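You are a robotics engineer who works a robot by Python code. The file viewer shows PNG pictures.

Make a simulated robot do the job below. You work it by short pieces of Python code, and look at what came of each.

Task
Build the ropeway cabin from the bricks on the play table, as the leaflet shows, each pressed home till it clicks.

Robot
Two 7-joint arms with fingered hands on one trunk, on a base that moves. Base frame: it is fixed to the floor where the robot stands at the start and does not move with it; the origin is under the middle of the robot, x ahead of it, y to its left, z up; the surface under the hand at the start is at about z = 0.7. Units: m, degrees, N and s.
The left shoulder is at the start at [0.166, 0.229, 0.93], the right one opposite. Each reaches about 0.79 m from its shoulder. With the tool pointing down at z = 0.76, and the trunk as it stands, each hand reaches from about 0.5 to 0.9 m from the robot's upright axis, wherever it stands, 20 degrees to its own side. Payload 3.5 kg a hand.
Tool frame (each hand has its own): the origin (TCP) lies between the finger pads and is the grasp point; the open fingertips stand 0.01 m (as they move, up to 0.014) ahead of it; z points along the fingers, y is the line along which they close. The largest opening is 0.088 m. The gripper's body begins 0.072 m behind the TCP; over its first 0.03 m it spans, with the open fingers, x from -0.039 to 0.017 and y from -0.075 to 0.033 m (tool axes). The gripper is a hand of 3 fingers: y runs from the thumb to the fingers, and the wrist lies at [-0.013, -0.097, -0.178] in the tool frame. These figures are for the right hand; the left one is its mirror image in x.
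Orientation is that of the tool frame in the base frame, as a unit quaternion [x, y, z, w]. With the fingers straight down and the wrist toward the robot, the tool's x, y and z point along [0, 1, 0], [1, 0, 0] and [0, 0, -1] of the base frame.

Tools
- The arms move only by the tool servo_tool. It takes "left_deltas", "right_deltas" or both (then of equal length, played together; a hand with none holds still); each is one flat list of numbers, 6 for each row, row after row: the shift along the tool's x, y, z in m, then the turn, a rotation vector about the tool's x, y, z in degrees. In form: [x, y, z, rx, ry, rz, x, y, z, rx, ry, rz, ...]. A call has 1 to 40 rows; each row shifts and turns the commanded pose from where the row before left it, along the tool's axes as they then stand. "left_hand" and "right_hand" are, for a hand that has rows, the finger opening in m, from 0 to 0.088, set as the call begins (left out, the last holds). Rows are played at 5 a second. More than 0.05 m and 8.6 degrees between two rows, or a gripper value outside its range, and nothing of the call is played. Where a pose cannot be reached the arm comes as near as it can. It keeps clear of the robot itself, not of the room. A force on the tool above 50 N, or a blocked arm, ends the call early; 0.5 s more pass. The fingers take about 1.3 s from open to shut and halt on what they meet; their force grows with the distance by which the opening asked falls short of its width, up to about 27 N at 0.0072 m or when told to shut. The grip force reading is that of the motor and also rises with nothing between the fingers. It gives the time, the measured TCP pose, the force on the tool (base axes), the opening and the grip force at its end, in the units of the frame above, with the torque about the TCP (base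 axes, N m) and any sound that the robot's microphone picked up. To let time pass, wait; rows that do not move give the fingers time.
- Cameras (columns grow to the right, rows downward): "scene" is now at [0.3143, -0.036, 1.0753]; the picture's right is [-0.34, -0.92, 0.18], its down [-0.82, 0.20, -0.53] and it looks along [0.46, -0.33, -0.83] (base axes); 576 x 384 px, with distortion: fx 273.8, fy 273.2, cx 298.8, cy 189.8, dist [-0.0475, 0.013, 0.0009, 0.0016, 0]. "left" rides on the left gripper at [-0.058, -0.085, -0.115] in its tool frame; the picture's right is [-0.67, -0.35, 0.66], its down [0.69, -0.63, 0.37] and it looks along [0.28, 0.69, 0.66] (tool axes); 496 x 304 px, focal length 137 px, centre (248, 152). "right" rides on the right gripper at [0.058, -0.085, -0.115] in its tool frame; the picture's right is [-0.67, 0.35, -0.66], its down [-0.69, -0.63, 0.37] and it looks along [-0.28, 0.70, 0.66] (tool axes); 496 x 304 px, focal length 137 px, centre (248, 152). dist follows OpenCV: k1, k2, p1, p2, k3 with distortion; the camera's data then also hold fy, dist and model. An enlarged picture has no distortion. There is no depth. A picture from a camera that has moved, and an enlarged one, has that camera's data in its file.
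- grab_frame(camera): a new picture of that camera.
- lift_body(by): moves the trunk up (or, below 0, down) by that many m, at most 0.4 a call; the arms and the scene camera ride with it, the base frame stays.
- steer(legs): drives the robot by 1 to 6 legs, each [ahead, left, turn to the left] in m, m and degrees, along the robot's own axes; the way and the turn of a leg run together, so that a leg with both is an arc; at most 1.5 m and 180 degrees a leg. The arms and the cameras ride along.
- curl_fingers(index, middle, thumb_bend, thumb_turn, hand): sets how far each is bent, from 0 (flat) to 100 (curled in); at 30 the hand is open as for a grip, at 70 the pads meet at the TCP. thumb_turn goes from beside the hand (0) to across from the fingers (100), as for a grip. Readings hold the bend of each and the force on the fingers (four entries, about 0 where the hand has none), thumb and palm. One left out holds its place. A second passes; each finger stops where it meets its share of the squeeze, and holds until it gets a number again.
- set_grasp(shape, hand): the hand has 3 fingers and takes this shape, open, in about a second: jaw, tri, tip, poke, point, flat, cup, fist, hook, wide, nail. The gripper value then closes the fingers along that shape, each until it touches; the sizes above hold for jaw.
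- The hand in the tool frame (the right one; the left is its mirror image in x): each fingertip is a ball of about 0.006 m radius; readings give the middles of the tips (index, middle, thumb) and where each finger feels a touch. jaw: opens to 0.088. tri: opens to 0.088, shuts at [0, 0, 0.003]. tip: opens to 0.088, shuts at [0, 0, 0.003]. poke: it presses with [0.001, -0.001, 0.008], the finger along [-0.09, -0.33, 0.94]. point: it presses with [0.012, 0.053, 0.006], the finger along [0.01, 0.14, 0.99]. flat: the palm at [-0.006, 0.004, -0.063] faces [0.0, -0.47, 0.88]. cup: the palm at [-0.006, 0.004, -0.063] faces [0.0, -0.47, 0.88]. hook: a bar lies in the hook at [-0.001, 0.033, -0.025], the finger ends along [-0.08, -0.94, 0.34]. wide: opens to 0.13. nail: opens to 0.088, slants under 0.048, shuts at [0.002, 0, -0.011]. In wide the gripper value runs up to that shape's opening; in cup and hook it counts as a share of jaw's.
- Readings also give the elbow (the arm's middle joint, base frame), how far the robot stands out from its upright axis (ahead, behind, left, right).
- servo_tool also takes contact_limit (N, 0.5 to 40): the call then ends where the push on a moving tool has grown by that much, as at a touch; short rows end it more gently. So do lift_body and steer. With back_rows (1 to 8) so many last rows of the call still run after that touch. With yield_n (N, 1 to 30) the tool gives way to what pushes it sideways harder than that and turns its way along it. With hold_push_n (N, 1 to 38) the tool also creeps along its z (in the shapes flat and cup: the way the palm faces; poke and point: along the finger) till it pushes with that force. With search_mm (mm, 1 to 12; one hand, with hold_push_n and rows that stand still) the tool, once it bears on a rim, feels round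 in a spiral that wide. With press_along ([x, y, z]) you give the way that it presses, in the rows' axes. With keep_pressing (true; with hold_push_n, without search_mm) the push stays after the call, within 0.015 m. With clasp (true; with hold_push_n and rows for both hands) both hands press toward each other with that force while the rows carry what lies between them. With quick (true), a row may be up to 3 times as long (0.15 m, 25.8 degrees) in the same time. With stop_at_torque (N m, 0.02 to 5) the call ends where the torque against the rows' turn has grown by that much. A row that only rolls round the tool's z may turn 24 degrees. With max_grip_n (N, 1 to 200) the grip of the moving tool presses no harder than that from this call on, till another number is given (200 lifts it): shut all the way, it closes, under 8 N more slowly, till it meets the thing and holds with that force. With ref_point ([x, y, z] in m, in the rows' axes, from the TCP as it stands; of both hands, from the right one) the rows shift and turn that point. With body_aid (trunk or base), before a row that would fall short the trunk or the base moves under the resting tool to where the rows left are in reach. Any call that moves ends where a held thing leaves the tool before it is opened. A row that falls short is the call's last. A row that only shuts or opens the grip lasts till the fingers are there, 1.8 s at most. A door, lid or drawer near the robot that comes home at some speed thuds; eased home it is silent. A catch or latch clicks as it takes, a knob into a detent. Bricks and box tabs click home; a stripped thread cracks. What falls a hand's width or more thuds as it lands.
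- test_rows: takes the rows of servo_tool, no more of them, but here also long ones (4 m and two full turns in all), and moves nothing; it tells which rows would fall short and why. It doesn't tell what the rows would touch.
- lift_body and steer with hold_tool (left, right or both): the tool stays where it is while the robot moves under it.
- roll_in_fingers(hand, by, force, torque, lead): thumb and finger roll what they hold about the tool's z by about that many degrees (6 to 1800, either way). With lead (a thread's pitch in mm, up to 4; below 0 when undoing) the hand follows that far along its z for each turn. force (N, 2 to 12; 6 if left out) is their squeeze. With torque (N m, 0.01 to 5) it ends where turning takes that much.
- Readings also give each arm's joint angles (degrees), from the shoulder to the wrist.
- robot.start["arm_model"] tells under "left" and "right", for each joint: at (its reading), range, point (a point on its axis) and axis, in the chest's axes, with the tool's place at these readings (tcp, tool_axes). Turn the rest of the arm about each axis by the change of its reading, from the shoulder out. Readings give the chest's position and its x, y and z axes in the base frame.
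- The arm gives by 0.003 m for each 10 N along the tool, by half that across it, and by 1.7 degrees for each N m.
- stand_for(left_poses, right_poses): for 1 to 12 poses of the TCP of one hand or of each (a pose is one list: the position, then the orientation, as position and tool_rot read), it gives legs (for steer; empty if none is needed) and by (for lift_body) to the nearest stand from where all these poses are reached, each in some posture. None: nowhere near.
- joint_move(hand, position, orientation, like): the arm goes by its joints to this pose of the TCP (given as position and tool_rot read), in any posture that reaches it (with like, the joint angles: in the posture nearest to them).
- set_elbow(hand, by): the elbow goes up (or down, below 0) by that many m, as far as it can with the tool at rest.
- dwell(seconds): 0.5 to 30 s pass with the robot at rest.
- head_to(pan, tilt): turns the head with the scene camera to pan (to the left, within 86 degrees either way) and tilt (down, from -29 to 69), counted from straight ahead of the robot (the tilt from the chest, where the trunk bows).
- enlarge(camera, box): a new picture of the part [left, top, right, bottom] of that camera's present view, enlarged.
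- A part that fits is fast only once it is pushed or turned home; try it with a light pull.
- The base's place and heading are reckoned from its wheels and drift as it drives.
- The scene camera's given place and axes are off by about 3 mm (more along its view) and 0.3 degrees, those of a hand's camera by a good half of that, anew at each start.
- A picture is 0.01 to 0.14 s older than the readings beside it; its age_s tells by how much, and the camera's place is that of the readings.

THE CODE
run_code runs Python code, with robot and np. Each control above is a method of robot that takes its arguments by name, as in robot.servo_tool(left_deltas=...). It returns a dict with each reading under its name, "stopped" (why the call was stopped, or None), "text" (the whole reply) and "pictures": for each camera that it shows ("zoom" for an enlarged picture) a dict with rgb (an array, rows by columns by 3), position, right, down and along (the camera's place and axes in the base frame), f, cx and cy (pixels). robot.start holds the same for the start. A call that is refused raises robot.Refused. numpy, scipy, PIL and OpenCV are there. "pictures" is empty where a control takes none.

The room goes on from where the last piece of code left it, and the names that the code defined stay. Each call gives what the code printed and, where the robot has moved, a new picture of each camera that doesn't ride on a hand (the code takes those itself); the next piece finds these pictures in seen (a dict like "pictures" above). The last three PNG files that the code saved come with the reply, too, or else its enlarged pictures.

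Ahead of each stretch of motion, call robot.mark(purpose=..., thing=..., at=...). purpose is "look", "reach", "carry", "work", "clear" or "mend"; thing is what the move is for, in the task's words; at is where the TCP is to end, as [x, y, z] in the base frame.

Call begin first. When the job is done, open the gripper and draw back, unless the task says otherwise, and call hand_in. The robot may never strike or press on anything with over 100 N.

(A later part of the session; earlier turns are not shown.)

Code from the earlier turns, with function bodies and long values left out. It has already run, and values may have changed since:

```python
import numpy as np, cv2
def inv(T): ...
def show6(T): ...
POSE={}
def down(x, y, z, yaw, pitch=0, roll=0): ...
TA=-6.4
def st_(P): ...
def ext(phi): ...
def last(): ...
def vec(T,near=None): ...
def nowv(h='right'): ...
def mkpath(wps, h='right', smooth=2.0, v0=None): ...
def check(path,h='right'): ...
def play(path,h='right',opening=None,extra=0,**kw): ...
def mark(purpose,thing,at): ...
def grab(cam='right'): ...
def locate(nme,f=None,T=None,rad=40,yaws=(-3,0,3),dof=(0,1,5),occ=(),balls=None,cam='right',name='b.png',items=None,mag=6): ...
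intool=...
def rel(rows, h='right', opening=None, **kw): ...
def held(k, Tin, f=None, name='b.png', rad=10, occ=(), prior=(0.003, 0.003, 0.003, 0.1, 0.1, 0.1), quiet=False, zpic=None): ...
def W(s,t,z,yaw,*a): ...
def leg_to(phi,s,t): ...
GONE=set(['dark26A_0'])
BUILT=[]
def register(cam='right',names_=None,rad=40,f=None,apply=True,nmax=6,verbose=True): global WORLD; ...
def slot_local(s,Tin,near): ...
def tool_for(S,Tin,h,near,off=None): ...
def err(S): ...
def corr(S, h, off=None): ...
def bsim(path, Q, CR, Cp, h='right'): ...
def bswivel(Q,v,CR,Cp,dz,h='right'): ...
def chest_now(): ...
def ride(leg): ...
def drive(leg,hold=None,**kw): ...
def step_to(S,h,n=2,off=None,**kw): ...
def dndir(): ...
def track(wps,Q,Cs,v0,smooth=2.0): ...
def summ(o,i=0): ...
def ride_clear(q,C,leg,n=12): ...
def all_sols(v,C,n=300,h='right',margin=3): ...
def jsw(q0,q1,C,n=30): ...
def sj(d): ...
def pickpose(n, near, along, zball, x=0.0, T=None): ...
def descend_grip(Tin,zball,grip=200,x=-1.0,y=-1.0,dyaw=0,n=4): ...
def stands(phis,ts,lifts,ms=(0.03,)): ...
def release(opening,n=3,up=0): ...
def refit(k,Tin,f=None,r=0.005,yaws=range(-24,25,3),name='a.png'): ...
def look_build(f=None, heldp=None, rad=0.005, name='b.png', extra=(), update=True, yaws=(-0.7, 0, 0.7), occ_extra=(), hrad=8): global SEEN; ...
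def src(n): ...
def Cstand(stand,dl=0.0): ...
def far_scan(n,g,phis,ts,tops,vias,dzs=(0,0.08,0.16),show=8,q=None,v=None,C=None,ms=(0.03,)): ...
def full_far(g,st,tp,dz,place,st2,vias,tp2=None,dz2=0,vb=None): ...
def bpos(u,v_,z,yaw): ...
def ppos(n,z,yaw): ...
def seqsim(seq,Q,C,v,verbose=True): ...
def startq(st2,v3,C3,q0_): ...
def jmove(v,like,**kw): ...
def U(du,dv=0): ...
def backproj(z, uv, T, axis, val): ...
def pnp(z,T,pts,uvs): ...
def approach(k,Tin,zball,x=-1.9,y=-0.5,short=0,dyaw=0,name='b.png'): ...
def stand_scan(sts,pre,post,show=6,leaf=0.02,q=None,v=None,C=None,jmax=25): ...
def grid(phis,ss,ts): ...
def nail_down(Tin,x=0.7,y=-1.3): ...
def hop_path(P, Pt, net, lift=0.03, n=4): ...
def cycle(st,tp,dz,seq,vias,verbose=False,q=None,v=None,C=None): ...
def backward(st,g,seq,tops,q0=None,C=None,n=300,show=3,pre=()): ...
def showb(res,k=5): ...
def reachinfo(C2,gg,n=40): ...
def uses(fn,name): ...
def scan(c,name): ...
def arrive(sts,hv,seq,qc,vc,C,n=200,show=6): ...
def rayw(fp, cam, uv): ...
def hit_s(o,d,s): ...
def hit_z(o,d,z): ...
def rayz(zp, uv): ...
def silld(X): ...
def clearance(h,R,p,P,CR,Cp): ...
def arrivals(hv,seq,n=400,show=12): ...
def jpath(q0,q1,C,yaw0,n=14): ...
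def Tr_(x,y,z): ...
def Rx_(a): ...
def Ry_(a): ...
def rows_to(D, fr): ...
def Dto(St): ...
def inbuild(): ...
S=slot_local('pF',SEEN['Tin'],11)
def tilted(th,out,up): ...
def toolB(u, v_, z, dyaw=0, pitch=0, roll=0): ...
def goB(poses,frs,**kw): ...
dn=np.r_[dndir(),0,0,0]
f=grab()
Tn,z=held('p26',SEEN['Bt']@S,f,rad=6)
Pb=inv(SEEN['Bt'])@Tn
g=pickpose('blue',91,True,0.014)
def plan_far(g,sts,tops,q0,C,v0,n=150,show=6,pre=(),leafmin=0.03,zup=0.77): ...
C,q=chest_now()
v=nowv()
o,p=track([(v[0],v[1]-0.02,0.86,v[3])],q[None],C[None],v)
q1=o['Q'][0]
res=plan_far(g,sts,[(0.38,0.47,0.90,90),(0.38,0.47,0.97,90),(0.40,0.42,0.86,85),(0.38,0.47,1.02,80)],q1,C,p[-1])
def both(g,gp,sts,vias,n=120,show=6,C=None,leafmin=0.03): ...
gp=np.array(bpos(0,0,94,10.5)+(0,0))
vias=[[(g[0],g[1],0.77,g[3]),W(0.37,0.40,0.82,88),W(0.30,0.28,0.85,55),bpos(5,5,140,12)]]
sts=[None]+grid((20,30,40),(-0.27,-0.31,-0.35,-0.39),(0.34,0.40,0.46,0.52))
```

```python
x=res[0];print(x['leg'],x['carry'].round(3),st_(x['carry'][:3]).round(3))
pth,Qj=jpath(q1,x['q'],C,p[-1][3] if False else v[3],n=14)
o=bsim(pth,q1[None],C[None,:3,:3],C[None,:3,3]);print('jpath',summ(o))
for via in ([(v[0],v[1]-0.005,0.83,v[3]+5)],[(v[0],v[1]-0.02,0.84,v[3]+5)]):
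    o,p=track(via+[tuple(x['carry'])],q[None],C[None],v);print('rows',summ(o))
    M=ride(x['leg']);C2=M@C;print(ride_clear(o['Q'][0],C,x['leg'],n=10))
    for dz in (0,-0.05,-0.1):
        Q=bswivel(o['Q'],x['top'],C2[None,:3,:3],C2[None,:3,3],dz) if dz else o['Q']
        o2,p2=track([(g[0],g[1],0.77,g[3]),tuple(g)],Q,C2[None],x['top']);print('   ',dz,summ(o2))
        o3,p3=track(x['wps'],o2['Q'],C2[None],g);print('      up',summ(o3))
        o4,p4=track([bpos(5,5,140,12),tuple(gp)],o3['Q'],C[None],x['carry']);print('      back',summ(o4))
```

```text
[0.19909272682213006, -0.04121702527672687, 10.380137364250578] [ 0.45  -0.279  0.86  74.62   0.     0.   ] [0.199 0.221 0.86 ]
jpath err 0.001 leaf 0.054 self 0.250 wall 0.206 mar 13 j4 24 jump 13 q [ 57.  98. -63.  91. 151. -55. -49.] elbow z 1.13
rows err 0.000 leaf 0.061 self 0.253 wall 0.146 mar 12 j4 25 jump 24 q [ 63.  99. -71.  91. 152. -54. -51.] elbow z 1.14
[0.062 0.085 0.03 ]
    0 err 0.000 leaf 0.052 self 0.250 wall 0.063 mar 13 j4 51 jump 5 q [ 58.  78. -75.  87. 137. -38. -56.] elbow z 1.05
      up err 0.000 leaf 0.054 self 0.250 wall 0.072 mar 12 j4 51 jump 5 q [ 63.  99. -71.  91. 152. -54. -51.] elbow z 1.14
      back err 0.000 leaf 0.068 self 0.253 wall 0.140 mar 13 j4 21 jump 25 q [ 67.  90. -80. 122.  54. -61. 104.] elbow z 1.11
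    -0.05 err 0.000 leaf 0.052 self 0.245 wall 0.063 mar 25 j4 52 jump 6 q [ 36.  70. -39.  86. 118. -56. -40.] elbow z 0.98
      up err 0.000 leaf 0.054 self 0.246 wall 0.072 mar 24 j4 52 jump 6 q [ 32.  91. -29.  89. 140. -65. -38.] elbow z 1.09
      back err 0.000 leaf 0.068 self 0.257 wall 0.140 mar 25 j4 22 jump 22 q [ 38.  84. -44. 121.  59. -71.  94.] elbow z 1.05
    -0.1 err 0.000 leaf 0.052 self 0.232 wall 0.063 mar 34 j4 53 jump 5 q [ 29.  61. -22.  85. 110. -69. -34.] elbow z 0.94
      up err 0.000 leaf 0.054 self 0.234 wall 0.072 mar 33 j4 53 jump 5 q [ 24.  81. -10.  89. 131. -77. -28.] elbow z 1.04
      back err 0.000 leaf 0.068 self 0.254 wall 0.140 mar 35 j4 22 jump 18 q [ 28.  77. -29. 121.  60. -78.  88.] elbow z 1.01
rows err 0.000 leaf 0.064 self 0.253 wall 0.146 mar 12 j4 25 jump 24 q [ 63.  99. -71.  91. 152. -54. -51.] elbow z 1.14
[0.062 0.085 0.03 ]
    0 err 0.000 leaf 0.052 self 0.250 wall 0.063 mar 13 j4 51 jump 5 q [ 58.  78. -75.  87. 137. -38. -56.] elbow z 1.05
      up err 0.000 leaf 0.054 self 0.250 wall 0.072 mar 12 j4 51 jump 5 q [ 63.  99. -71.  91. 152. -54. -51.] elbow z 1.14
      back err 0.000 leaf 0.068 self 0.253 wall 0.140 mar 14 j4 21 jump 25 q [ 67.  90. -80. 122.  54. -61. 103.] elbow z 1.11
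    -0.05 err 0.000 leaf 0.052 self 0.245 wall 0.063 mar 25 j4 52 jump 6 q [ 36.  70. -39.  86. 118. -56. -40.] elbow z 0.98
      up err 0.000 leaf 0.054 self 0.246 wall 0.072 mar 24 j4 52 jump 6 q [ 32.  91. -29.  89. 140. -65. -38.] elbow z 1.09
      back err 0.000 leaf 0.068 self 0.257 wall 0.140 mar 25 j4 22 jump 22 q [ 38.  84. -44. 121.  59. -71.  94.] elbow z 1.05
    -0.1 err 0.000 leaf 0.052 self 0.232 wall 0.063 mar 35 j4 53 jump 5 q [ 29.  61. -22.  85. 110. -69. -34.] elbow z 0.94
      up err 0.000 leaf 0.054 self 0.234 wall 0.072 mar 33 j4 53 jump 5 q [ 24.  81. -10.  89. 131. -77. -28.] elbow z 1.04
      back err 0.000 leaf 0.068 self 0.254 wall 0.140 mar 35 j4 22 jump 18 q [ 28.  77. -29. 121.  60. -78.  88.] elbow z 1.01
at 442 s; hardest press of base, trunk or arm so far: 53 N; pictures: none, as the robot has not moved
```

```python
mark('clear','red 2x6 plate',(v[0],v[1],0.81))
r=rel([(0,0,-6),(0,0,-14)])
mark('reach','blue 2x4 brick',g[:3])
v=nowv();pth=mkpath([(v[0]+0.004,v[1]-0.02,0.845,v[3]+12),tuple(x['carry'])]);o=check(pth);assert o['ok']
r=play(pth,opening=0.085)
C,q=chest_now();leg=leg_to(*x['st']);rc=ride_clear(q,C,leg,n=12);print(rc);assert rc[0]>0.04 and rc[1]>0.04
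r=drive(leg)
f=grab();register(f=f)
Tl,z=locate('blue',f,rad=25)
```

```text
t=442.4 stop=None | tcp [ 427.4 -193.5  808.6] ypr [10.3  -0.02  0.16] | F [0.3, -0.6, 1.2] M [-0.01, 0.01, 0.0] | open 0.0042 grip 0.0 ff [0.0, 0.0, 0.0, 0.0, 0.0, 0.0]
   q [64.0, 88.9, -72.6, 119.2, 59.0, -63.0, 98.5] elbow [0.2215, -0.4595, 1.1056] clear [0.06, 0.155, 0.253] chest [-0.1486, -0.0607, 1.091] tips [[0.0051, 0.0078, 0.0039], [-0.0092, 0.0066, 0.0033], [-0.001, -0.0081, 0.002]]
   * right joints allow a turn about the tool's z of : [60.0, -30.0]
   * hardest press of base, trunk or arm so far : 53 N
   * stops so far : 1
sim: rows 11 ikerr 0.0002 leaf 0.062@0 table/wall 0.160 self 0.253 jointmargin 12(j5) q_end [ 63.  99. -70.  91. 152. -54. -50.] elbow [ 0.19  -0.485  1.136]
test: every row is in reach
t=444.9 stop=None | tcp [ 450.  -280.8  860.3] ypr [74.89 -0.38  0.63] | F [0.2, -0.8, -0.1] M [0.0, 0.0, 0.0] | open 0.0811 grip 0.0 ff [0.0, 0.0, 0.0, 0.0, 0.1, 0.1]
   q [59.2, 98.1, -65.5, 90.0, 151.7, -55.8, -49.5] elbow [0.1906, -0.4843, 1.1333] clear [0.12, 0.206, 0.255] chest [-0.148, -0.0612, 1.091] tips [[0.0052, 0.0479, 0.0031], [-0.0095, 0.0487, 0.0031], [-0.0003, -0.0492, 0.0022]]
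   * right joints allow a turn about the tool's z of : [30.0, -60.0]
   * hardest press of base, trunk or arm so far : 53 N
   * stops so far : 1
[0.063 0.083 0.03 ]
t=447.2 stop=None | tcp [ 673.1 -106.2  860.2] ypr [84.78 -0.22  0.24] | F [-0.9, 0.1, -1.0] M [0.0, -0.02, 0.02] | open 0.0811 grip 0.1 ff [0.1, 0.1, 0.0, 0.0, 0.0, 0.0]
   q [59.1, 98.4, -65.5, 90.4, 151.3, -55.3, -49.4] elbow [0.4478, -0.3516, 1.1347] clear [0.082, 0.084, 0.255] chest [0.0437, 0.0076, 1.0913] tips [[0.0052, 0.0479, 0.0031], [-0.0095, 0.0487, 0.0031], [-0.0003, -0.0492, 0.0022]]
   * hardest press of base, trunk or arm so far : 53 N
   * stops so far : 1
   stand [39.72  -0.264  0.44 ]
reg [('red22', 0.98, 0.96, [1.3, -0.2], -0.02), ('blue', 0.89, 0.95, [1.2, -1.3], -0.32), ('greyB', 0.56, 0.59, [2.0, 0.2], -0.79)]
shift mm [ 1.3 -0.8] yaw -0.1 resid 0.5
blue score 0.94 xyz(mm) [636.26 -20.98 700.  ] ypr [91.34  0.    0.  ] shift [-0.2 -0.5  0. ] frac 0.95 rms 0.45 
   6dof xyz(mm) [636.3  -20.45 699.33] ypr [91.39 -0.3   0.1 ] sd [0.06 0.31 0.5  0.26 0.23 0.1 ] 0.45
at 447 s; hardest press of base, trunk or arm so far: 53 N; pictures: scene, b.png
```

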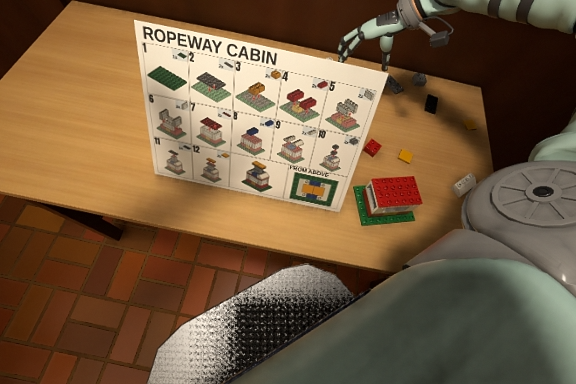

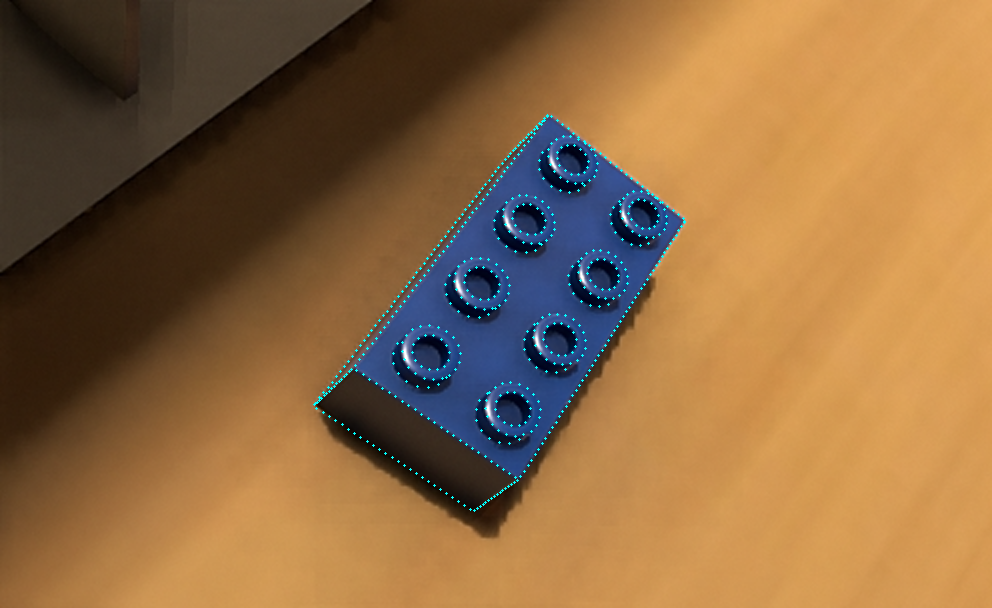

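```python
POSE['blue']=Tl;g=pickpose('blue',91,True,0.014)
pth=mkpath([(g[0]+0.01,g[1]-0.015,0.79,g[3]-1),(g[0],g[1],0.742,g[3])]);o=check(pth);assert o['ok'] and o['leaf'].min()>0.035
r=play(pth,opening=0.086)
f=grab();Tl,z=locate('blue',f,rad=15);Tin=intool(Tl,z);print(show6(Tin))
```

```text
sim: rows 6 ikerr 0.0001 leaf 0.057@2 table/wall 0.087 self 0.252 jointmargin 14(j5) q_end [ 57.  81. -71.  90. 134. -41. -50.] elbow [ 0.487 -0.309  1.057]
test: every row is in reach
t=448.9 stop=None | tcp [631.5 -18.5 744.3] ypr [91.52  0.11  0.35] | F [0.1, 0.2, 0.3] M [0.0, 0.06, 0.03] | open 0.0815 grip 0.0 ff [0.0, 0.0, 0.0, 0.1, 0.1, 0.0]
   q [55.5, 80.6, -68.4, 89.9, 133.2, -42.1, -48.6] elbow [0.4793, -0.3055, 1.0586] clear [0.055, 0.09, 0.252] chest [0.0436, 0.0079, 1.0913] tips [[0.0052, 0.0479, 0.0031], [-0.0095, 0.0487, 0.0031], [-0.0003, -0.0492, 0.0022]]
   * right joints allow a turn about the tool's z of : [20.0, -210.0]
   * hardest press of base, trunk or arm so far : 53 N
   * stops so far : 1
blue score 0.96 xyz(mm) [638.74 -20.21 700.  ] ypr [91.23  0.    0.  ] shift [2.5 0.8 0. ] frac 0.96 rms 0.57 
   6dof xyz(mm) [638.65 -20.52 700.67] ypr [91.22 -0.14 -0.41] sd [0.11 0.17 0.3  0.25 0.22 0.12] 0.47
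xyz(mm) [-5.89 -0.98 44.98] ypr [ 9.0290e+01 -6.0000e-02  1.7981e+02]
at 449 s; hardest press of base, trunk or arm so far: 53 N; pictures: scene, b.png
```

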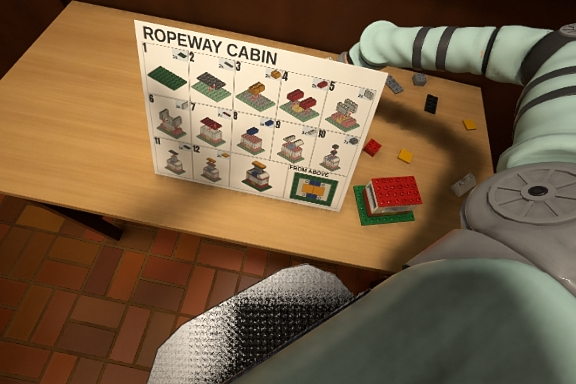

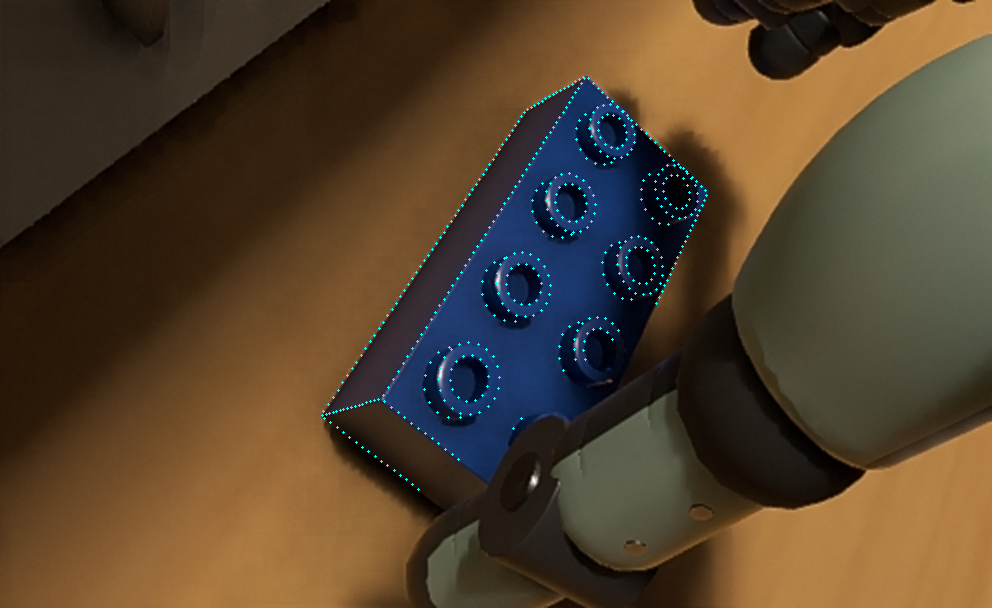

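```python
Tin=descend_grip(Tin,14,grip=12,y=-1.5)
Tin,z=held('b24',Tin);print(last().get('right_touch'))
```

```text
t=449.8 stop=None | tcp [637.9 -18.8 714.3] ypr [ 9.152e+01 -1.000e-02  3.400e-01] | F [0.3, -0.7, -0.4] M [-0.02, 0.0, -0.01] | open 0.0815 grip 0.0 ff [0.0, 0.1, 0.1, 0.0, 0.0, 0.0]
   q [54.6, 76.7, -69.9, 84.8, 135.1, -40.9, -53.6] elbow [0.4833, -0.2966, 1.0405] clear [0.054, 0.06, 0.249] chest [0.0435, 0.0077, 1.0917] tips [[0.0052, 0.0479, 0.0031], [-0.0095, 0.0487, 0.0031], [-0.0003, -0.0492, 0.0022]]
   * right joints allow a turn about the tool's z of : [20.0, -200.0]
   * hardest press of base, trunk or arm so far : 53 N
   * stops so far : 1
t=451.7 stop=None | tcp [637.9 -18.9 714.6] ypr [ 9.152e+01 -1.000e-02  3.400e-01] | F [-0.3, -0.8, -0.1] M [0.0, 0.0, -0.05] | open 0.0620 grip 11.6 ff [3.9, 6.7, 0.1, 0.1, 10.5, 0.1]
   q [54.6, 76.8, -70.0, 84.9, 135.0, -40.8, -53.5] elbow [0.4871, -0.2943, 1.0412] clear [0.054, 0.061, 0.249] chest [0.0435, 0.0078, 1.0917] tips [[0.005, 0.038, 0.0055], [-0.0087, 0.0366, 0.0031], [0.0006, -0.0332, 0.003]]
   * left_mean force : [0.09, 0.18, -0.06]
   * right_mean force : [-0.09, -0.05, -0.05]
   * right_touch : [[0.0063, 0.0332, -0.0033], [-0.0087, 0.0342, 0.0028], [0.0011, -0.0297, 0.0027]]
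   * right joints allow a turn about the tool's z of : [20.0, -200.0]
   * hardest press of base, trunk or arm so far : 53 N
   * stops so far : 1
held b24 xyz(mm) [-0.52  2.21 15.36] ypr [9.1490e+01 1.6000e-01 1.7901e+02] sd [0.11 0.22 0.28 0.26 0.19 0.11] frac 0.97 rms 0.5
[[0.0063, 0.0332, -0.0033], [-0.0087, 0.0342, 0.0028], [0.0011, -0.0297, 0.0027]]
at 452 s; hardest press of base, trunk or arm so far: 53 N; pictures: scene, b.png
```

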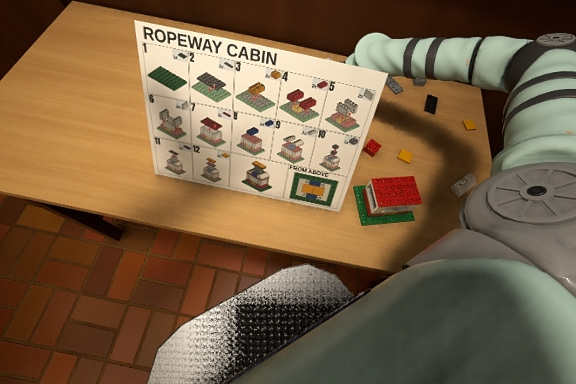

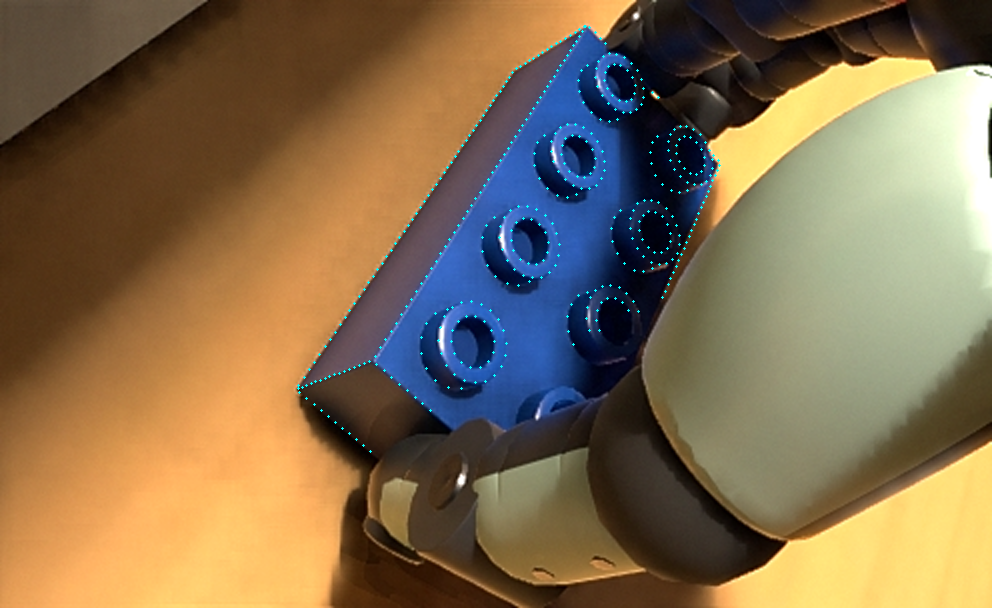

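```python
v=nowv();C,q=chest_now()
lift=[(v[0],v[1],0.77,v[3]),W(0.40,0.42,0.86,85)]
gA=pickpose('slopeA',-52,True,0.011);print(gA)
post=[bpos(10,0,150,20),bpos(0,0,95,10.5),bpos(0,0,130,10.5),(gA[0],gA[1]+0.05,0.82,-30),(gA[0],gA[1],0.76,gA[3]),tuple(gA),(gA[0],gA[1],0.78,gA[3]),bpos(50,0,140,0),bpos(30,0,92,10.5),bpos(30,0,140,10.5)]
res=stand_scan(grid((10,20,30,40),(-0.36,-0.41,-0.46,-0.51),(0.20,0.28,0.36)),lift,post,leaf=0.03,jmax=35)
```

```text
[  0.48023082  -0.4109691    0.714      -52.38781235   0.
   0.        ]
pre err 0.000 leaf 0.056 self 0.250 wall 0.070 mar 13 j4 52 jump 5 q [ 59.  98. -65.  90. 151. -56. -49.] elbow z 1.13
40 ok of 48
  0.055 (10, -0.51, 0.28) [ -0.29  -0.04 -29.82] [0.081 0.085 0.033] [ 0.058 -0.068  0.86 ] 
      err 0.001 leaf 0.072 self 0.185 wall 0.086 mar 16 j4 26 jump 18 q [ 91.  49. -84.  84.  75. -63.  79.] elbow z 1.09
  0.054 (10, -0.51, 0.36) [ -0.26   0.03 -29.82] [0.081 0.085 0.033] [0.058 0.012 0.86 ] 
      err 0.001 leaf 0.071 self 0.203 wall 0.087 mar 16 j4 31 jump 20 q [ 88.  61. -84.  91.  75. -58.  73.] elbow z 1.10
  0.054 (10, -0.46, 0.28) [ -0.25  -0.06 -29.82] [0.081 0.085 0.033] [ 0.108 -0.068  0.86 ] 
      err 0.001 leaf 0.071 self 0.202 wall 0.085 mar 16 j4 37 jump 21 q [ 88.  53. -81.  98.  71. -71.  90.] elbow z 1.08
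  0.054 (10, -0.46, 0.2) [ -0.28  -0.14 -29.82] [0.081 0.085 0.033] [ 0.108 -0.148  0.86 ] 
      err 0.001 leaf 0.070 self 0.177 wall 0.087 mar 16 j4 37 jump 19 q [ 92.  39. -82.  88.  73. -75.  94.] elbow z 1.08
  0.053 (10, -0.46, 0.36) [-2.100e-01  1.000e-02 -2.982e+01] [0.081 0.085 0.033] [0.108 0.012 0.86 ] 
      err 0.001 leaf 0.072 self 0.220 wall 0.086 mar 16 j4 37 jump 23 q [ 85.  66. -81. 105.  70. -64.  83.] elbow z 1.09
  0.053 (10, -0.41, 0.2) [ -0.23  -0.16 -29.82] [0.081 0.085 0.033] [ 0.158 -0.148  0.86 ] 
      err 0.001 leaf 0.070 self 0.181 wall 0.087 mar 16 j4 30 jump 21 q [ 90.  41. -80. 100.  71. -84. 105.] elbow z 1.07
at 452 s; hardest press of base, trunk or arm so far: 53 N; pictures: none, as the robot has not moved
```

```python
for r_ in res:
    if r_[1][0]==20: print(round(r_[0],3),r_[1],np.round(r_[2],2),r_[5])
st=(20,-0.41,0.36)
assert any(r_[1]==st for r_ in res)
mark('carry','blue 2x4 brick',bpos(0,0,92,0)[:3])
pth=mkpath(lift);o=check(pth);assert o['ok'] and o['leaf'].min()>0.035
r=play(pth);GONE.add('blue') if isinstance(GONE,set) else GONE.append('blue')
C,q=chest_now();leg=leg_to(*st);rc=ride_clear(q,C,leg,n=12);print(rc);assert rc[0]>0.04 and rc[1]>0.04 and rc[2]>0.02
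r=drive(leg)
f=grab();register(f=f);Tin,z=held('b24',Tin,f)
```

```text
0.053 (20, -0.51, 0.2) [ -0.33  -0.09 -19.82] err 0.001 leaf 0.071 self 0.201 wall 0.087 mar 16 j4 40 jump 22 q [ 90.  53. -84.  88.  74. -69.  91.] elbow z 1.09
0.052 (20, -0.51, 0.36) [ -0.25   0.05 -19.82] err 0.001 leaf 0.070 self 0.233 wall 0.087 mar 16 j4 41 jump 24 q [ 81.  78. -81. 102.  72. -57.  78.] elbow z 1.11
0.052 (20, -0.46, 0.2) [ -0.29  -0.11 -19.82] err 0.001 leaf 0.072 self 0.205 wall 0.087 mar 16 j4 36 jump 25 q [ 88.  55. -81. 100.  71. -78. 102.] elbow z 1.08
0.052 (20, -0.46, 0.36) [ -0.21   0.03 -19.82] err 0.001 leaf 0.070 self 0.242 wall 0.087 mar 16 j4 29 jump 27 q [ 77.  82. -78. 115.  67. -63.  88.] elbow z 1.11
0.052 (20, -0.51, 0.28) [ -0.29  -0.02 -19.82] err 0.001 leaf 0.070 self 0.220 wall 0.087 mar 16 j4 42 jump 27 q [ 86.  66. -83.  97.  72. -64.  86.] elbow z 1.10
0.051 (20, -0.41, 0.2) [ -0.25  -0.14 -19.82] err 0.001 leaf 0.071 self 0.207 wall 0.087 mar 16 j4 28 jump 27 q [ 86.  56. -80. 111.  71. -87. 112.] elbow z 1.08
0.051 (20, -0.46, 0.28) [ -0.25  -0.04 -19.82] err 0.001 leaf 0.070 self 0.227 wall 0.087 mar 17 j4 33 jump 30 q [ 83.  69. -80. 110.  69. -72.  97.] elbow z 1.09
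0.051 (20, -0.41, 0.36) [ -0.17   0.   -19.82] err 0.001 leaf 0.070 self 0.246 wall 0.087 mar 16 j4 18 jump 31 q [ 73.  86. -75. 126.  64. -69.  97.] elbow z 1.11
0.05 (20, -0.41, 0.28) [ -0.21  -0.07 -19.82] err 0.001 leaf 0.070 self 0.229 wall 0.087 mar 17 j4 23 jump 34 q [ 80.  71. -78. 121.  68. -80. 107.] elbow z 1.09
0.045 (20, -0.36, 0.28) [ -0.16  -0.09 -19.82] err 0.001 leaf 0.071 self 0.202 wall 0.085 mar 13 j4 13 jump 35 q [ 78.  71. -76. 131.  68. -90. 117.] elbow z 1.08
0.043 (20, -0.36, 0.36) [ -0.12  -0.02 -19.82] err 0.001 leaf 0.070 self 0.204 wall 0.087 mar 16 j4 7 jump 35 q [ 69.  88. -73. 137.  62. -76. 107.] elbow z 1.11
0.042 (20, -0.36, 0.2) [ -0.2   -0.16 -19.82] err 0.001 leaf 0.070 self 0.207 wall 0.084 mar 4 j4 20 jump 28 q [ 84.  55. -79. 121.  72. -97. 123.] elbow z 1.07
sim: rows 7 ikerr 0.0001 leaf 0.056@0 table/wall 0.070 self 0.250 jointmargin 13(j5) q_end [ 59.  98. -65.  90. 151. -56. -49.] elbow [ 0.451 -0.354  1.13 ]
test: every row is in reach
t=453.6 stop=None | tcp [ 673.7 -104.9  860.5] ypr [84.99 -0.11  0.  ] | F [-0.3, 0.1, -0.6] M [0.0, -0.01, -0.03] | open 0.0597 grip 11.9 ff [3.1, 8.1, 0.0, 0.0, 11.2, 0.0]
   q [56.2, 97.7, -61.8, 89.8, 150.3, -56.0, -48.8] elbow [0.4474, -0.3491, 1.1307] clear [0.082, 0.084, 0.256] chest [0.0435, 0.0075, 1.0917] tips [[0.005, 0.038, 0.0055], [-0.0089, 0.0375, 0.0032], [0.0011, -0.033, 0.0017]]
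   * right_touch : [[0.0047, 0.035, -0.0024], [-0.0092, 0.034, 0.003], [0.0012, -0.029, 0.0019]]
   * right joints allow a turn about the tool's z of : [30.0, -60.0]
   * hardest press of base, trunk or arm so far : 53 N
   * stops so far : 1
[0.082 0.084 0.033]
t=455.5 stop=None | tcp [ 448.2 -381.4  861.6] ypr [65.69 -0.18 -0.31] | F [0.9, -0.3, 0.4] M [0.03, -0.01, 0.03] | open 0.0619 grip 12.4 ff [3.2, 7.0, 0.1, 0.0, 10.1, 0.0]
   q [56.2, 97.9, -61.8, 90.2, 149.8, -55.6, -48.6] elbow [0.1609, -0.5419, 1.1332] clear [0.221, 0.208, 0.256] chest [-0.1061, -0.0682, 1.0921] tips [[0.0051, 0.0382, 0.005], [-0.0084, 0.0382, 0.0045], [0.0004, -0.0328, 0.003]]
   * right_touch : [[0.0051, 0.0341, -0.0048], [-0.0094, 0.0338, 0.0036], [-0.0001, -0.0288, 0.003]]
   * hardest press of base, trunk or arm so far : 53 N
   * stops so far : 1
   stand [20.616 -0.41   0.358]
reg [('slopeA', 0.84, 0.9, [1.6, 2.8], 0.09), ('tileA', 0.51, 0.53, [1.4, 2.3], 0.07), ('red22', 0.89, 0.91, [1.2, 2.4], 0.6), ('tileB', 1.01, 0.96, [1.7, 2.8], 0.0)]
shift mm [1.5 2.7] yaw 0.08 resid 0.3
held b24 xyz(mm) [-0.94  2.81 16.05] ypr [ 9.1310e+01  8.0000e-02 -1.7904e+02] sd [0.3  0.21 0.39 0.35 0.23 0.16] frac 0.94 rms 0.72
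at 455 s; hardest press of base, trunk or arm so far: 53 N; pictures: scene, b.png
```

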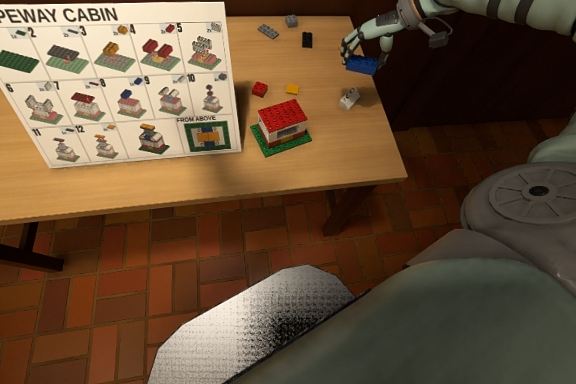

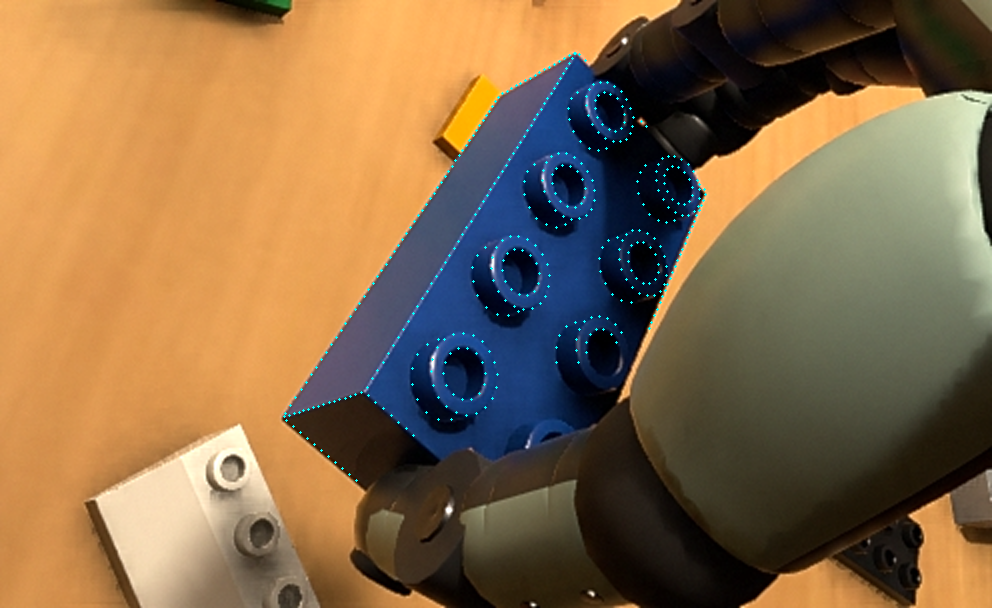

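```python
S=slot_local('bl',Tin,11);print(show6(S));tv=tool_for(S,Tin,0.016,11);print(tv)
pth=mkpath([bpos(25,0,150,20),tuple(tv)]);o=check(pth);assert o['ok'] and o['leaf'].min()>0.035
r=play(pth)
_=look_build(grab(),heldp=('b24',Tin),rad=0.007,hrad=6);err(S)
```

```text
xyz(mm) [ 0.   0.  76.8] ypr [90.  0.  0.]
[ 0.40641779 -0.19956681  0.80883927 11.73261383  0.10138437 -0.96185822]
sim: rows 9 ikerr 0.0002 leaf 0.067@8 table/wall 0.155 self 0.246 jointmargin 16(j5) q_end [ 68.  77. -73. 124.  60. -75. 101.] elbow [ 0.229 -0.489  1.072]
test: every row is in reach
t=457.7 stop=None | tcp [ 408.6 -196.6  807.2] ypr [11.69  0.16 -0.72] | F [0.7, 0.7, -0.1] M [-0.01, -0.01, 0.02] | open 0.0616 grip 12.0 ff [3.1, 6.9, 0.0, 0.0, 10.1, 0.0]
   q [65.4, 76.5, -69.5, 123.9, 60.0, -76.3, 100.7] elbow [0.2325, -0.4883, 1.0692] clear [0.064, 0.153, 0.246] chest [-0.1037, -0.069, 1.0911] tips [[0.0051, 0.0382, 0.005], [-0.0094, 0.0368, 0.0036], [0.0004, -0.0328, 0.003]]
   * right_touch : [[0.0051, 0.0343, -0.0035], [-0.0093, 0.0333, 0.0039], [0.0, -0.0284, 0.0025]]
   * right joints allow a turn about the tool's z of : [50.0, -40.0]
   * hardest press of base, trunk or arm so far : 53 N
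   * stops so far : 1
held b24 xyz(mm) [-0.53  1.81 15.55] ypr [  91.53   -0.5  -179.28] sd [0.23 0.08 0.27 0.21 0.23 0.12] frac 0.99 rms 0.53
build score 1.09 xyz(mm) [ 407.43 -198.98  699.71] ypr [-7.941e+01  6.000e-02 -2.400e-01] moved [-2.   1.2 -0.3] sd [0.04 0.03 0.1  0.03 0.03 0.03] frac 0.94 rms 0.63
off slot: u -0.24 v 2.78 up 16.39 mm | tilt about u -0.32 about v -0.26 yaw -0.35 deg
at 458 s; hardest press of base, trunk or arm so far: 53 N; pictures: scene, b.png
```

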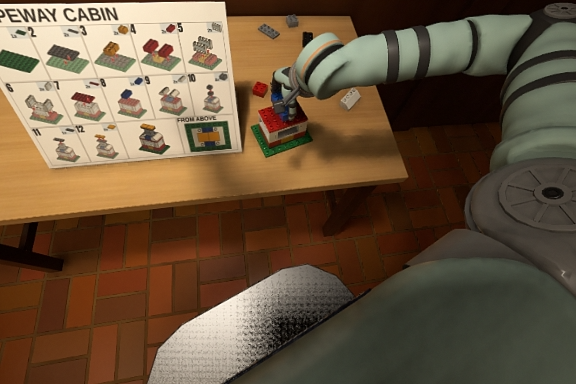

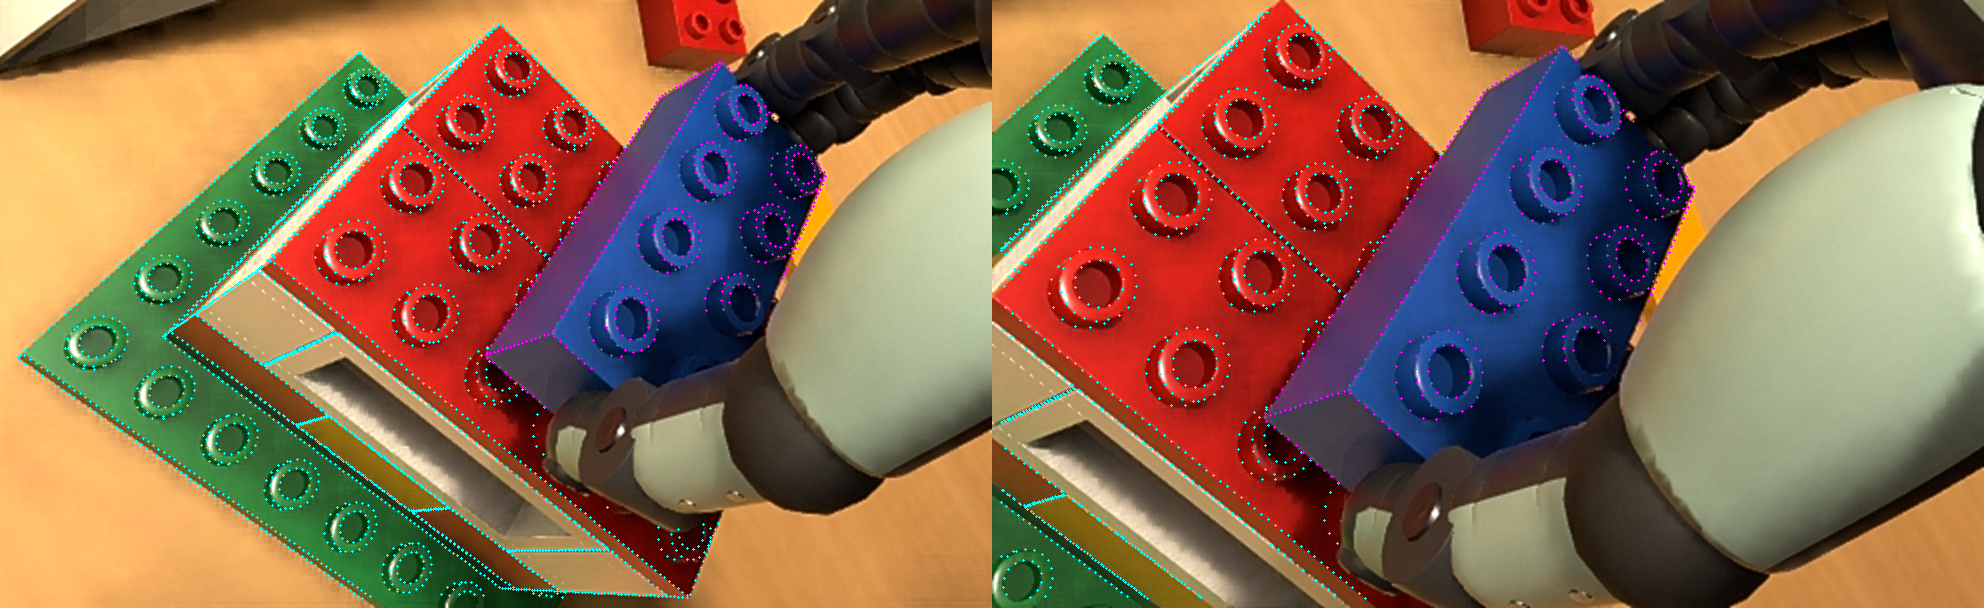

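```python
r=step_to(S,0.0058)
_=look_build(grab(),heldp=('b24',SEEN['Tin']),rad=0.003,hrad=0);err(S)
```

```text
t=458.3 stop=None | tcp [ 405.6 -199.2  796.8] ypr [11.86  0.25 -0.79] | F [0.6, 0.5, -0.4] M [-0.02, 0.02, -0.02] | open 0.0616 grip 11.7 ff [3.1, 7.0, 0.1, 0.0, 10.0, 0.0]
   q [63.9, 76.1, -69.9, 123.7, 57.7, -75.5, 101.1] elbow [0.2322, -0.4866, 1.062] clear [0.067, 0.143, 0.246] chest [-0.1036, -0.069, 1.0911] tips [[0.0051, 0.0382, 0.005], [-0.0094, 0.0368, 0.0036], [0.0004, -0.0328, 0.003]]
   * right_touch : [[0.0054, 0.0337, -0.0029], [-0.0096, 0.0343, 0.0043], [0.0003, -0.0287, 0.0029]]
   * right joints allow a turn about the tool's z of : [50.0, -40.0]
   * hardest press of base, trunk or arm so far : 53 N
   * stops so far : 1
held b24 xyz(mm) [-0.53  1.74 15.54] ypr [  91.56   -0.61 -179.26] sd [0.21 0.08 0.26 0.21 0.22 0.12] frac 0.98 rms 0.53
build score 1.12 xyz(mm) [ 408.01 -198.87  701.18] ypr [-79.34   0.14  -0.25] moved [0.6 0.1 1.2] sd [0.05 0.03 0.09 0.03 0.03 0.03] frac 0.95 rms 0.63
off slot: u 0.99 v -0.29 up 5.25 mm | tilt about u -0.40 about v -0.24 yaw -0.32 deg
at 458 s; hardest press of base, trunk or arm so far: 53 N; pictures: scene, b.png
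```

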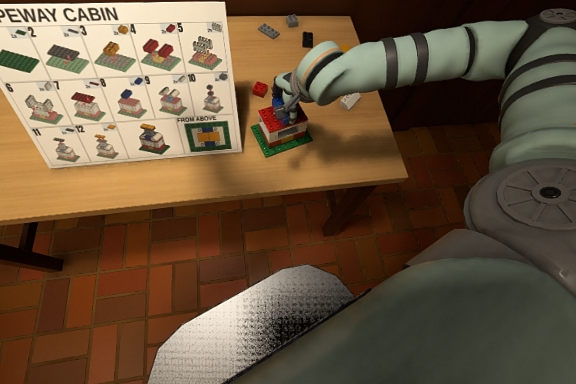

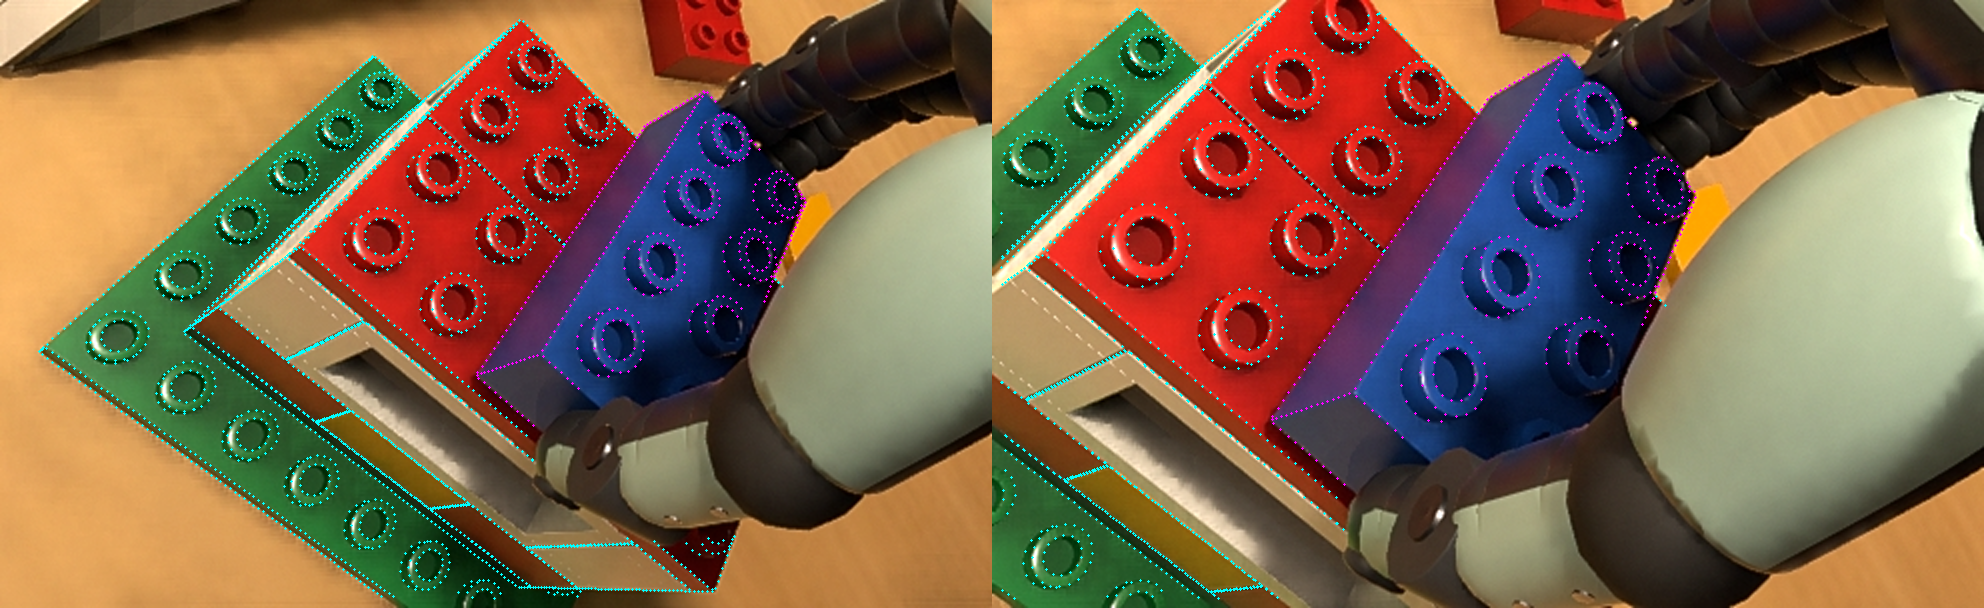

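```python
mark('work','blue 2x4 brick',bpos(0,0,92,0)[:3])
dn=np.r_[dndir(),0,0,0]
r=rel([corr(S,0.0046),dn*2,dn*2,dn*2])
_=look_build(grab(),heldp=('b24',SEEN['Tin']),rad=0.003,hrad=0);err(S)
```

```text
t=459.4 stop=None | tcp [ 405.4 -198.1  792.7] ypr [12.26 -0.68 -0.49] | F [-1.8, -0.2, 9.5] M [-0.02, -0.02, 0.01] | open 0.0616 grip 12.2 ff [3.2, 6.9, 0.1, 0.0, 11.1, 0.0]
   q [63.8, 75.9, -71.2, 123.2, 55.2, -73.6, 101.3] elbow [0.2311, -0.4825, 1.0631] clear [0.066, 0.139, 0.246] chest [-0.1073, -0.0694, 1.0942] tips [[0.0051, 0.0382, 0.005], [-0.0094, 0.0368, 0.0036], [0.0004, -0.0328, 0.003]]
   * right_touch : [[0.0044, 0.034, -0.0042], [-0.0088, 0.0341, 0.0041], [0.0003, -0.0293, 0.0028]]
   * right joints allow a turn about the tool's z of : [50.0, -40.0]
   * hardest press of base, trunk or arm so far : 53 N
   * stops so far : 1
held b24 xyz(mm) [-0.49  1.73 14.37] ypr [  91.61   -0.67 -178.95] sd [0.22 0.08 0.26 0.22 0.22 0.12] frac 0.96 rms 0.53
build score 1.08 xyz(mm) [ 407.86 -198.11  699.98] ypr [-79.32   0.13  -0.36] moved [-0.2  0.8 -0. ] sd [0.05 0.03 0.09 0.03 0.03 0.03] frac 0.93 rms 0.63
off slot: u 0.15 v 0.04 up 3.28 mm | tilt about u 0.30 about v 0.34 yaw 0.05 deg
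at 459 s; hardest press of base, trunk or arm so far: 53 N; pictures: scene, b.png
```

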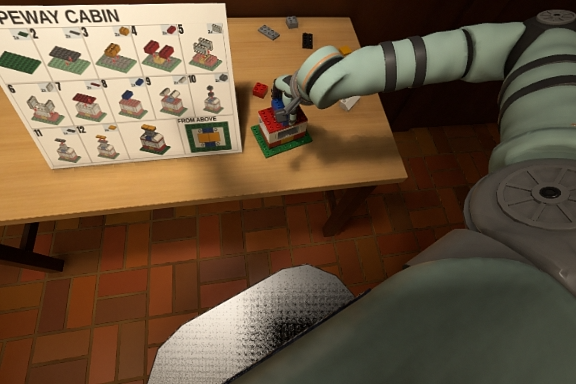

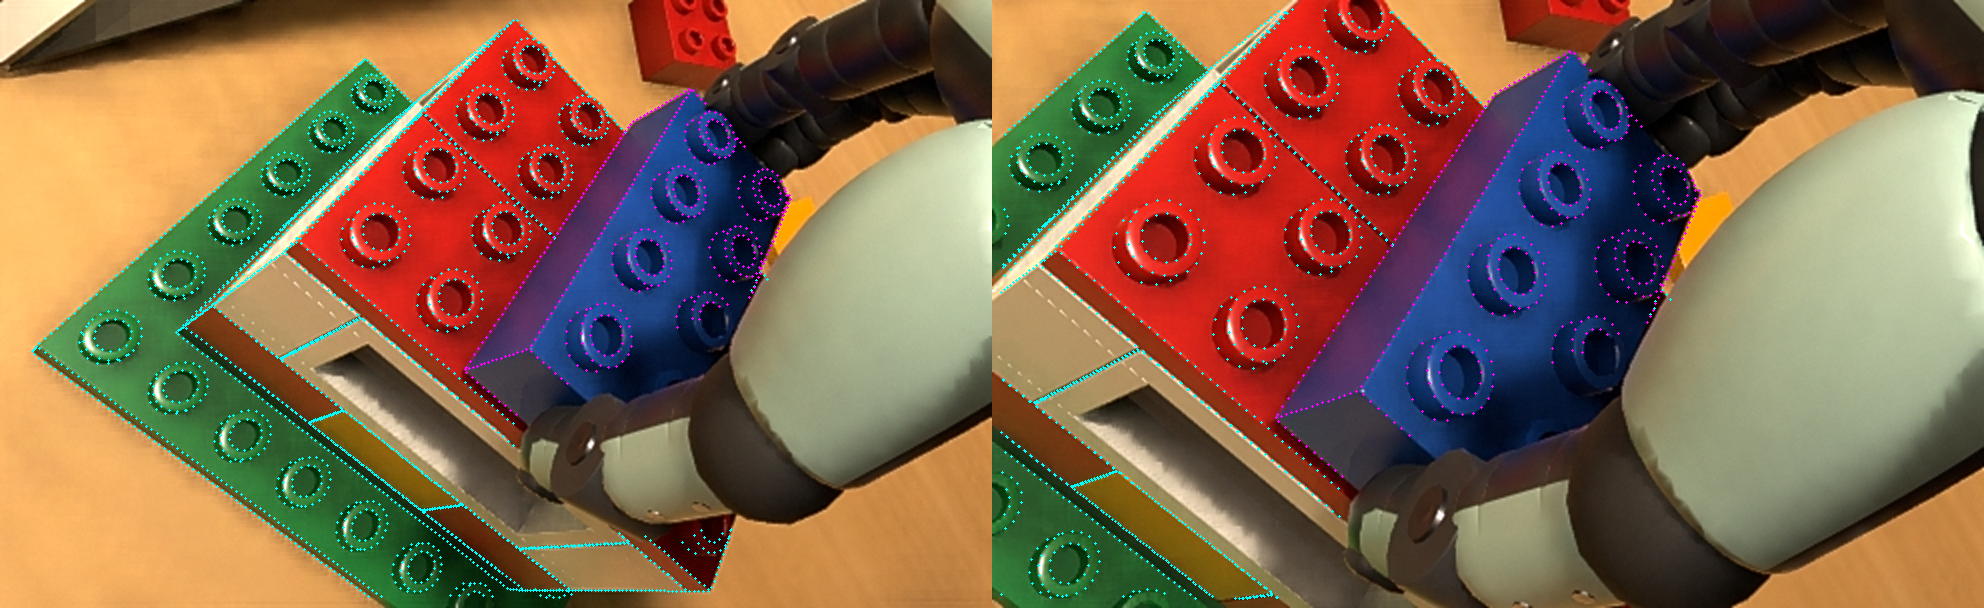

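```python
dn=np.r_[dndir(),0,0,0]
r=rel([dn*2.2]*4,opening=0.0,max_grip_n=26)
_=look_build(grab(),heldp=('b24',SEEN['Tin']),rad=0.003,hrad=4);err(S)
```

```text
t=460.4 stop=None | tcp [ 408.4 -198.2  789.6] ypr [12.1  -0.82 -0.66] | F [-1.8, -1.3, 18.8] M [-0.06, 0.01, -0.04] | open 0.0554 grip 25.8 ff [12.2, 11.5, 0.1, 0.0, 25.6, 0.0]
   q [63.2, 75.3, -71.3, 122.5, 54.3, -73.3, 101.4] elbow [0.2311, -0.4846, 1.0603] clear [0.065, 0.136, 0.246] chest [-0.1078, -0.069, 1.0936] tips [[0.0052, 0.0356, 0.0051], [-0.0088, 0.0375, 0.0029], [0.0004, -0.0328, 0.003]]
   * right_touch : [[0.0046, 0.0337, 0.0052], [-0.0089, 0.034, 0.0023], [-0.001, -0.03, 0.0035]]
   * right joints allow a turn about the tool's z of : [50.0, -40.0]
   * hardest press of base, trunk or arm so far : 53 N
   * stops so far : 1
held b24 xyz(mm) [-0.49  1.51 12.86] ypr [  91.33   -0.42 -176.8 ] sd [0.22 0.08 0.25 0.22 0.21 0.12] frac 0.96 rms 0.51
build score 1.12 xyz(mm) [ 407.46 -197.61  699.71] ypr [-79.35   0.16  -0.17] moved [-0.4  0.5 -0.3] sd [0.05 0.03 0.09 0.03 0.04 0.03] frac 0.94 rms 0.63
off slot: u 0.14 v 0.13 up 0.98 mm | tilt about u 0.72 about v 2.50 yaw 0.22 deg
at 460 s; hardest press of base, trunk or arm so far: 53 N; pictures: scene, b.png
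```

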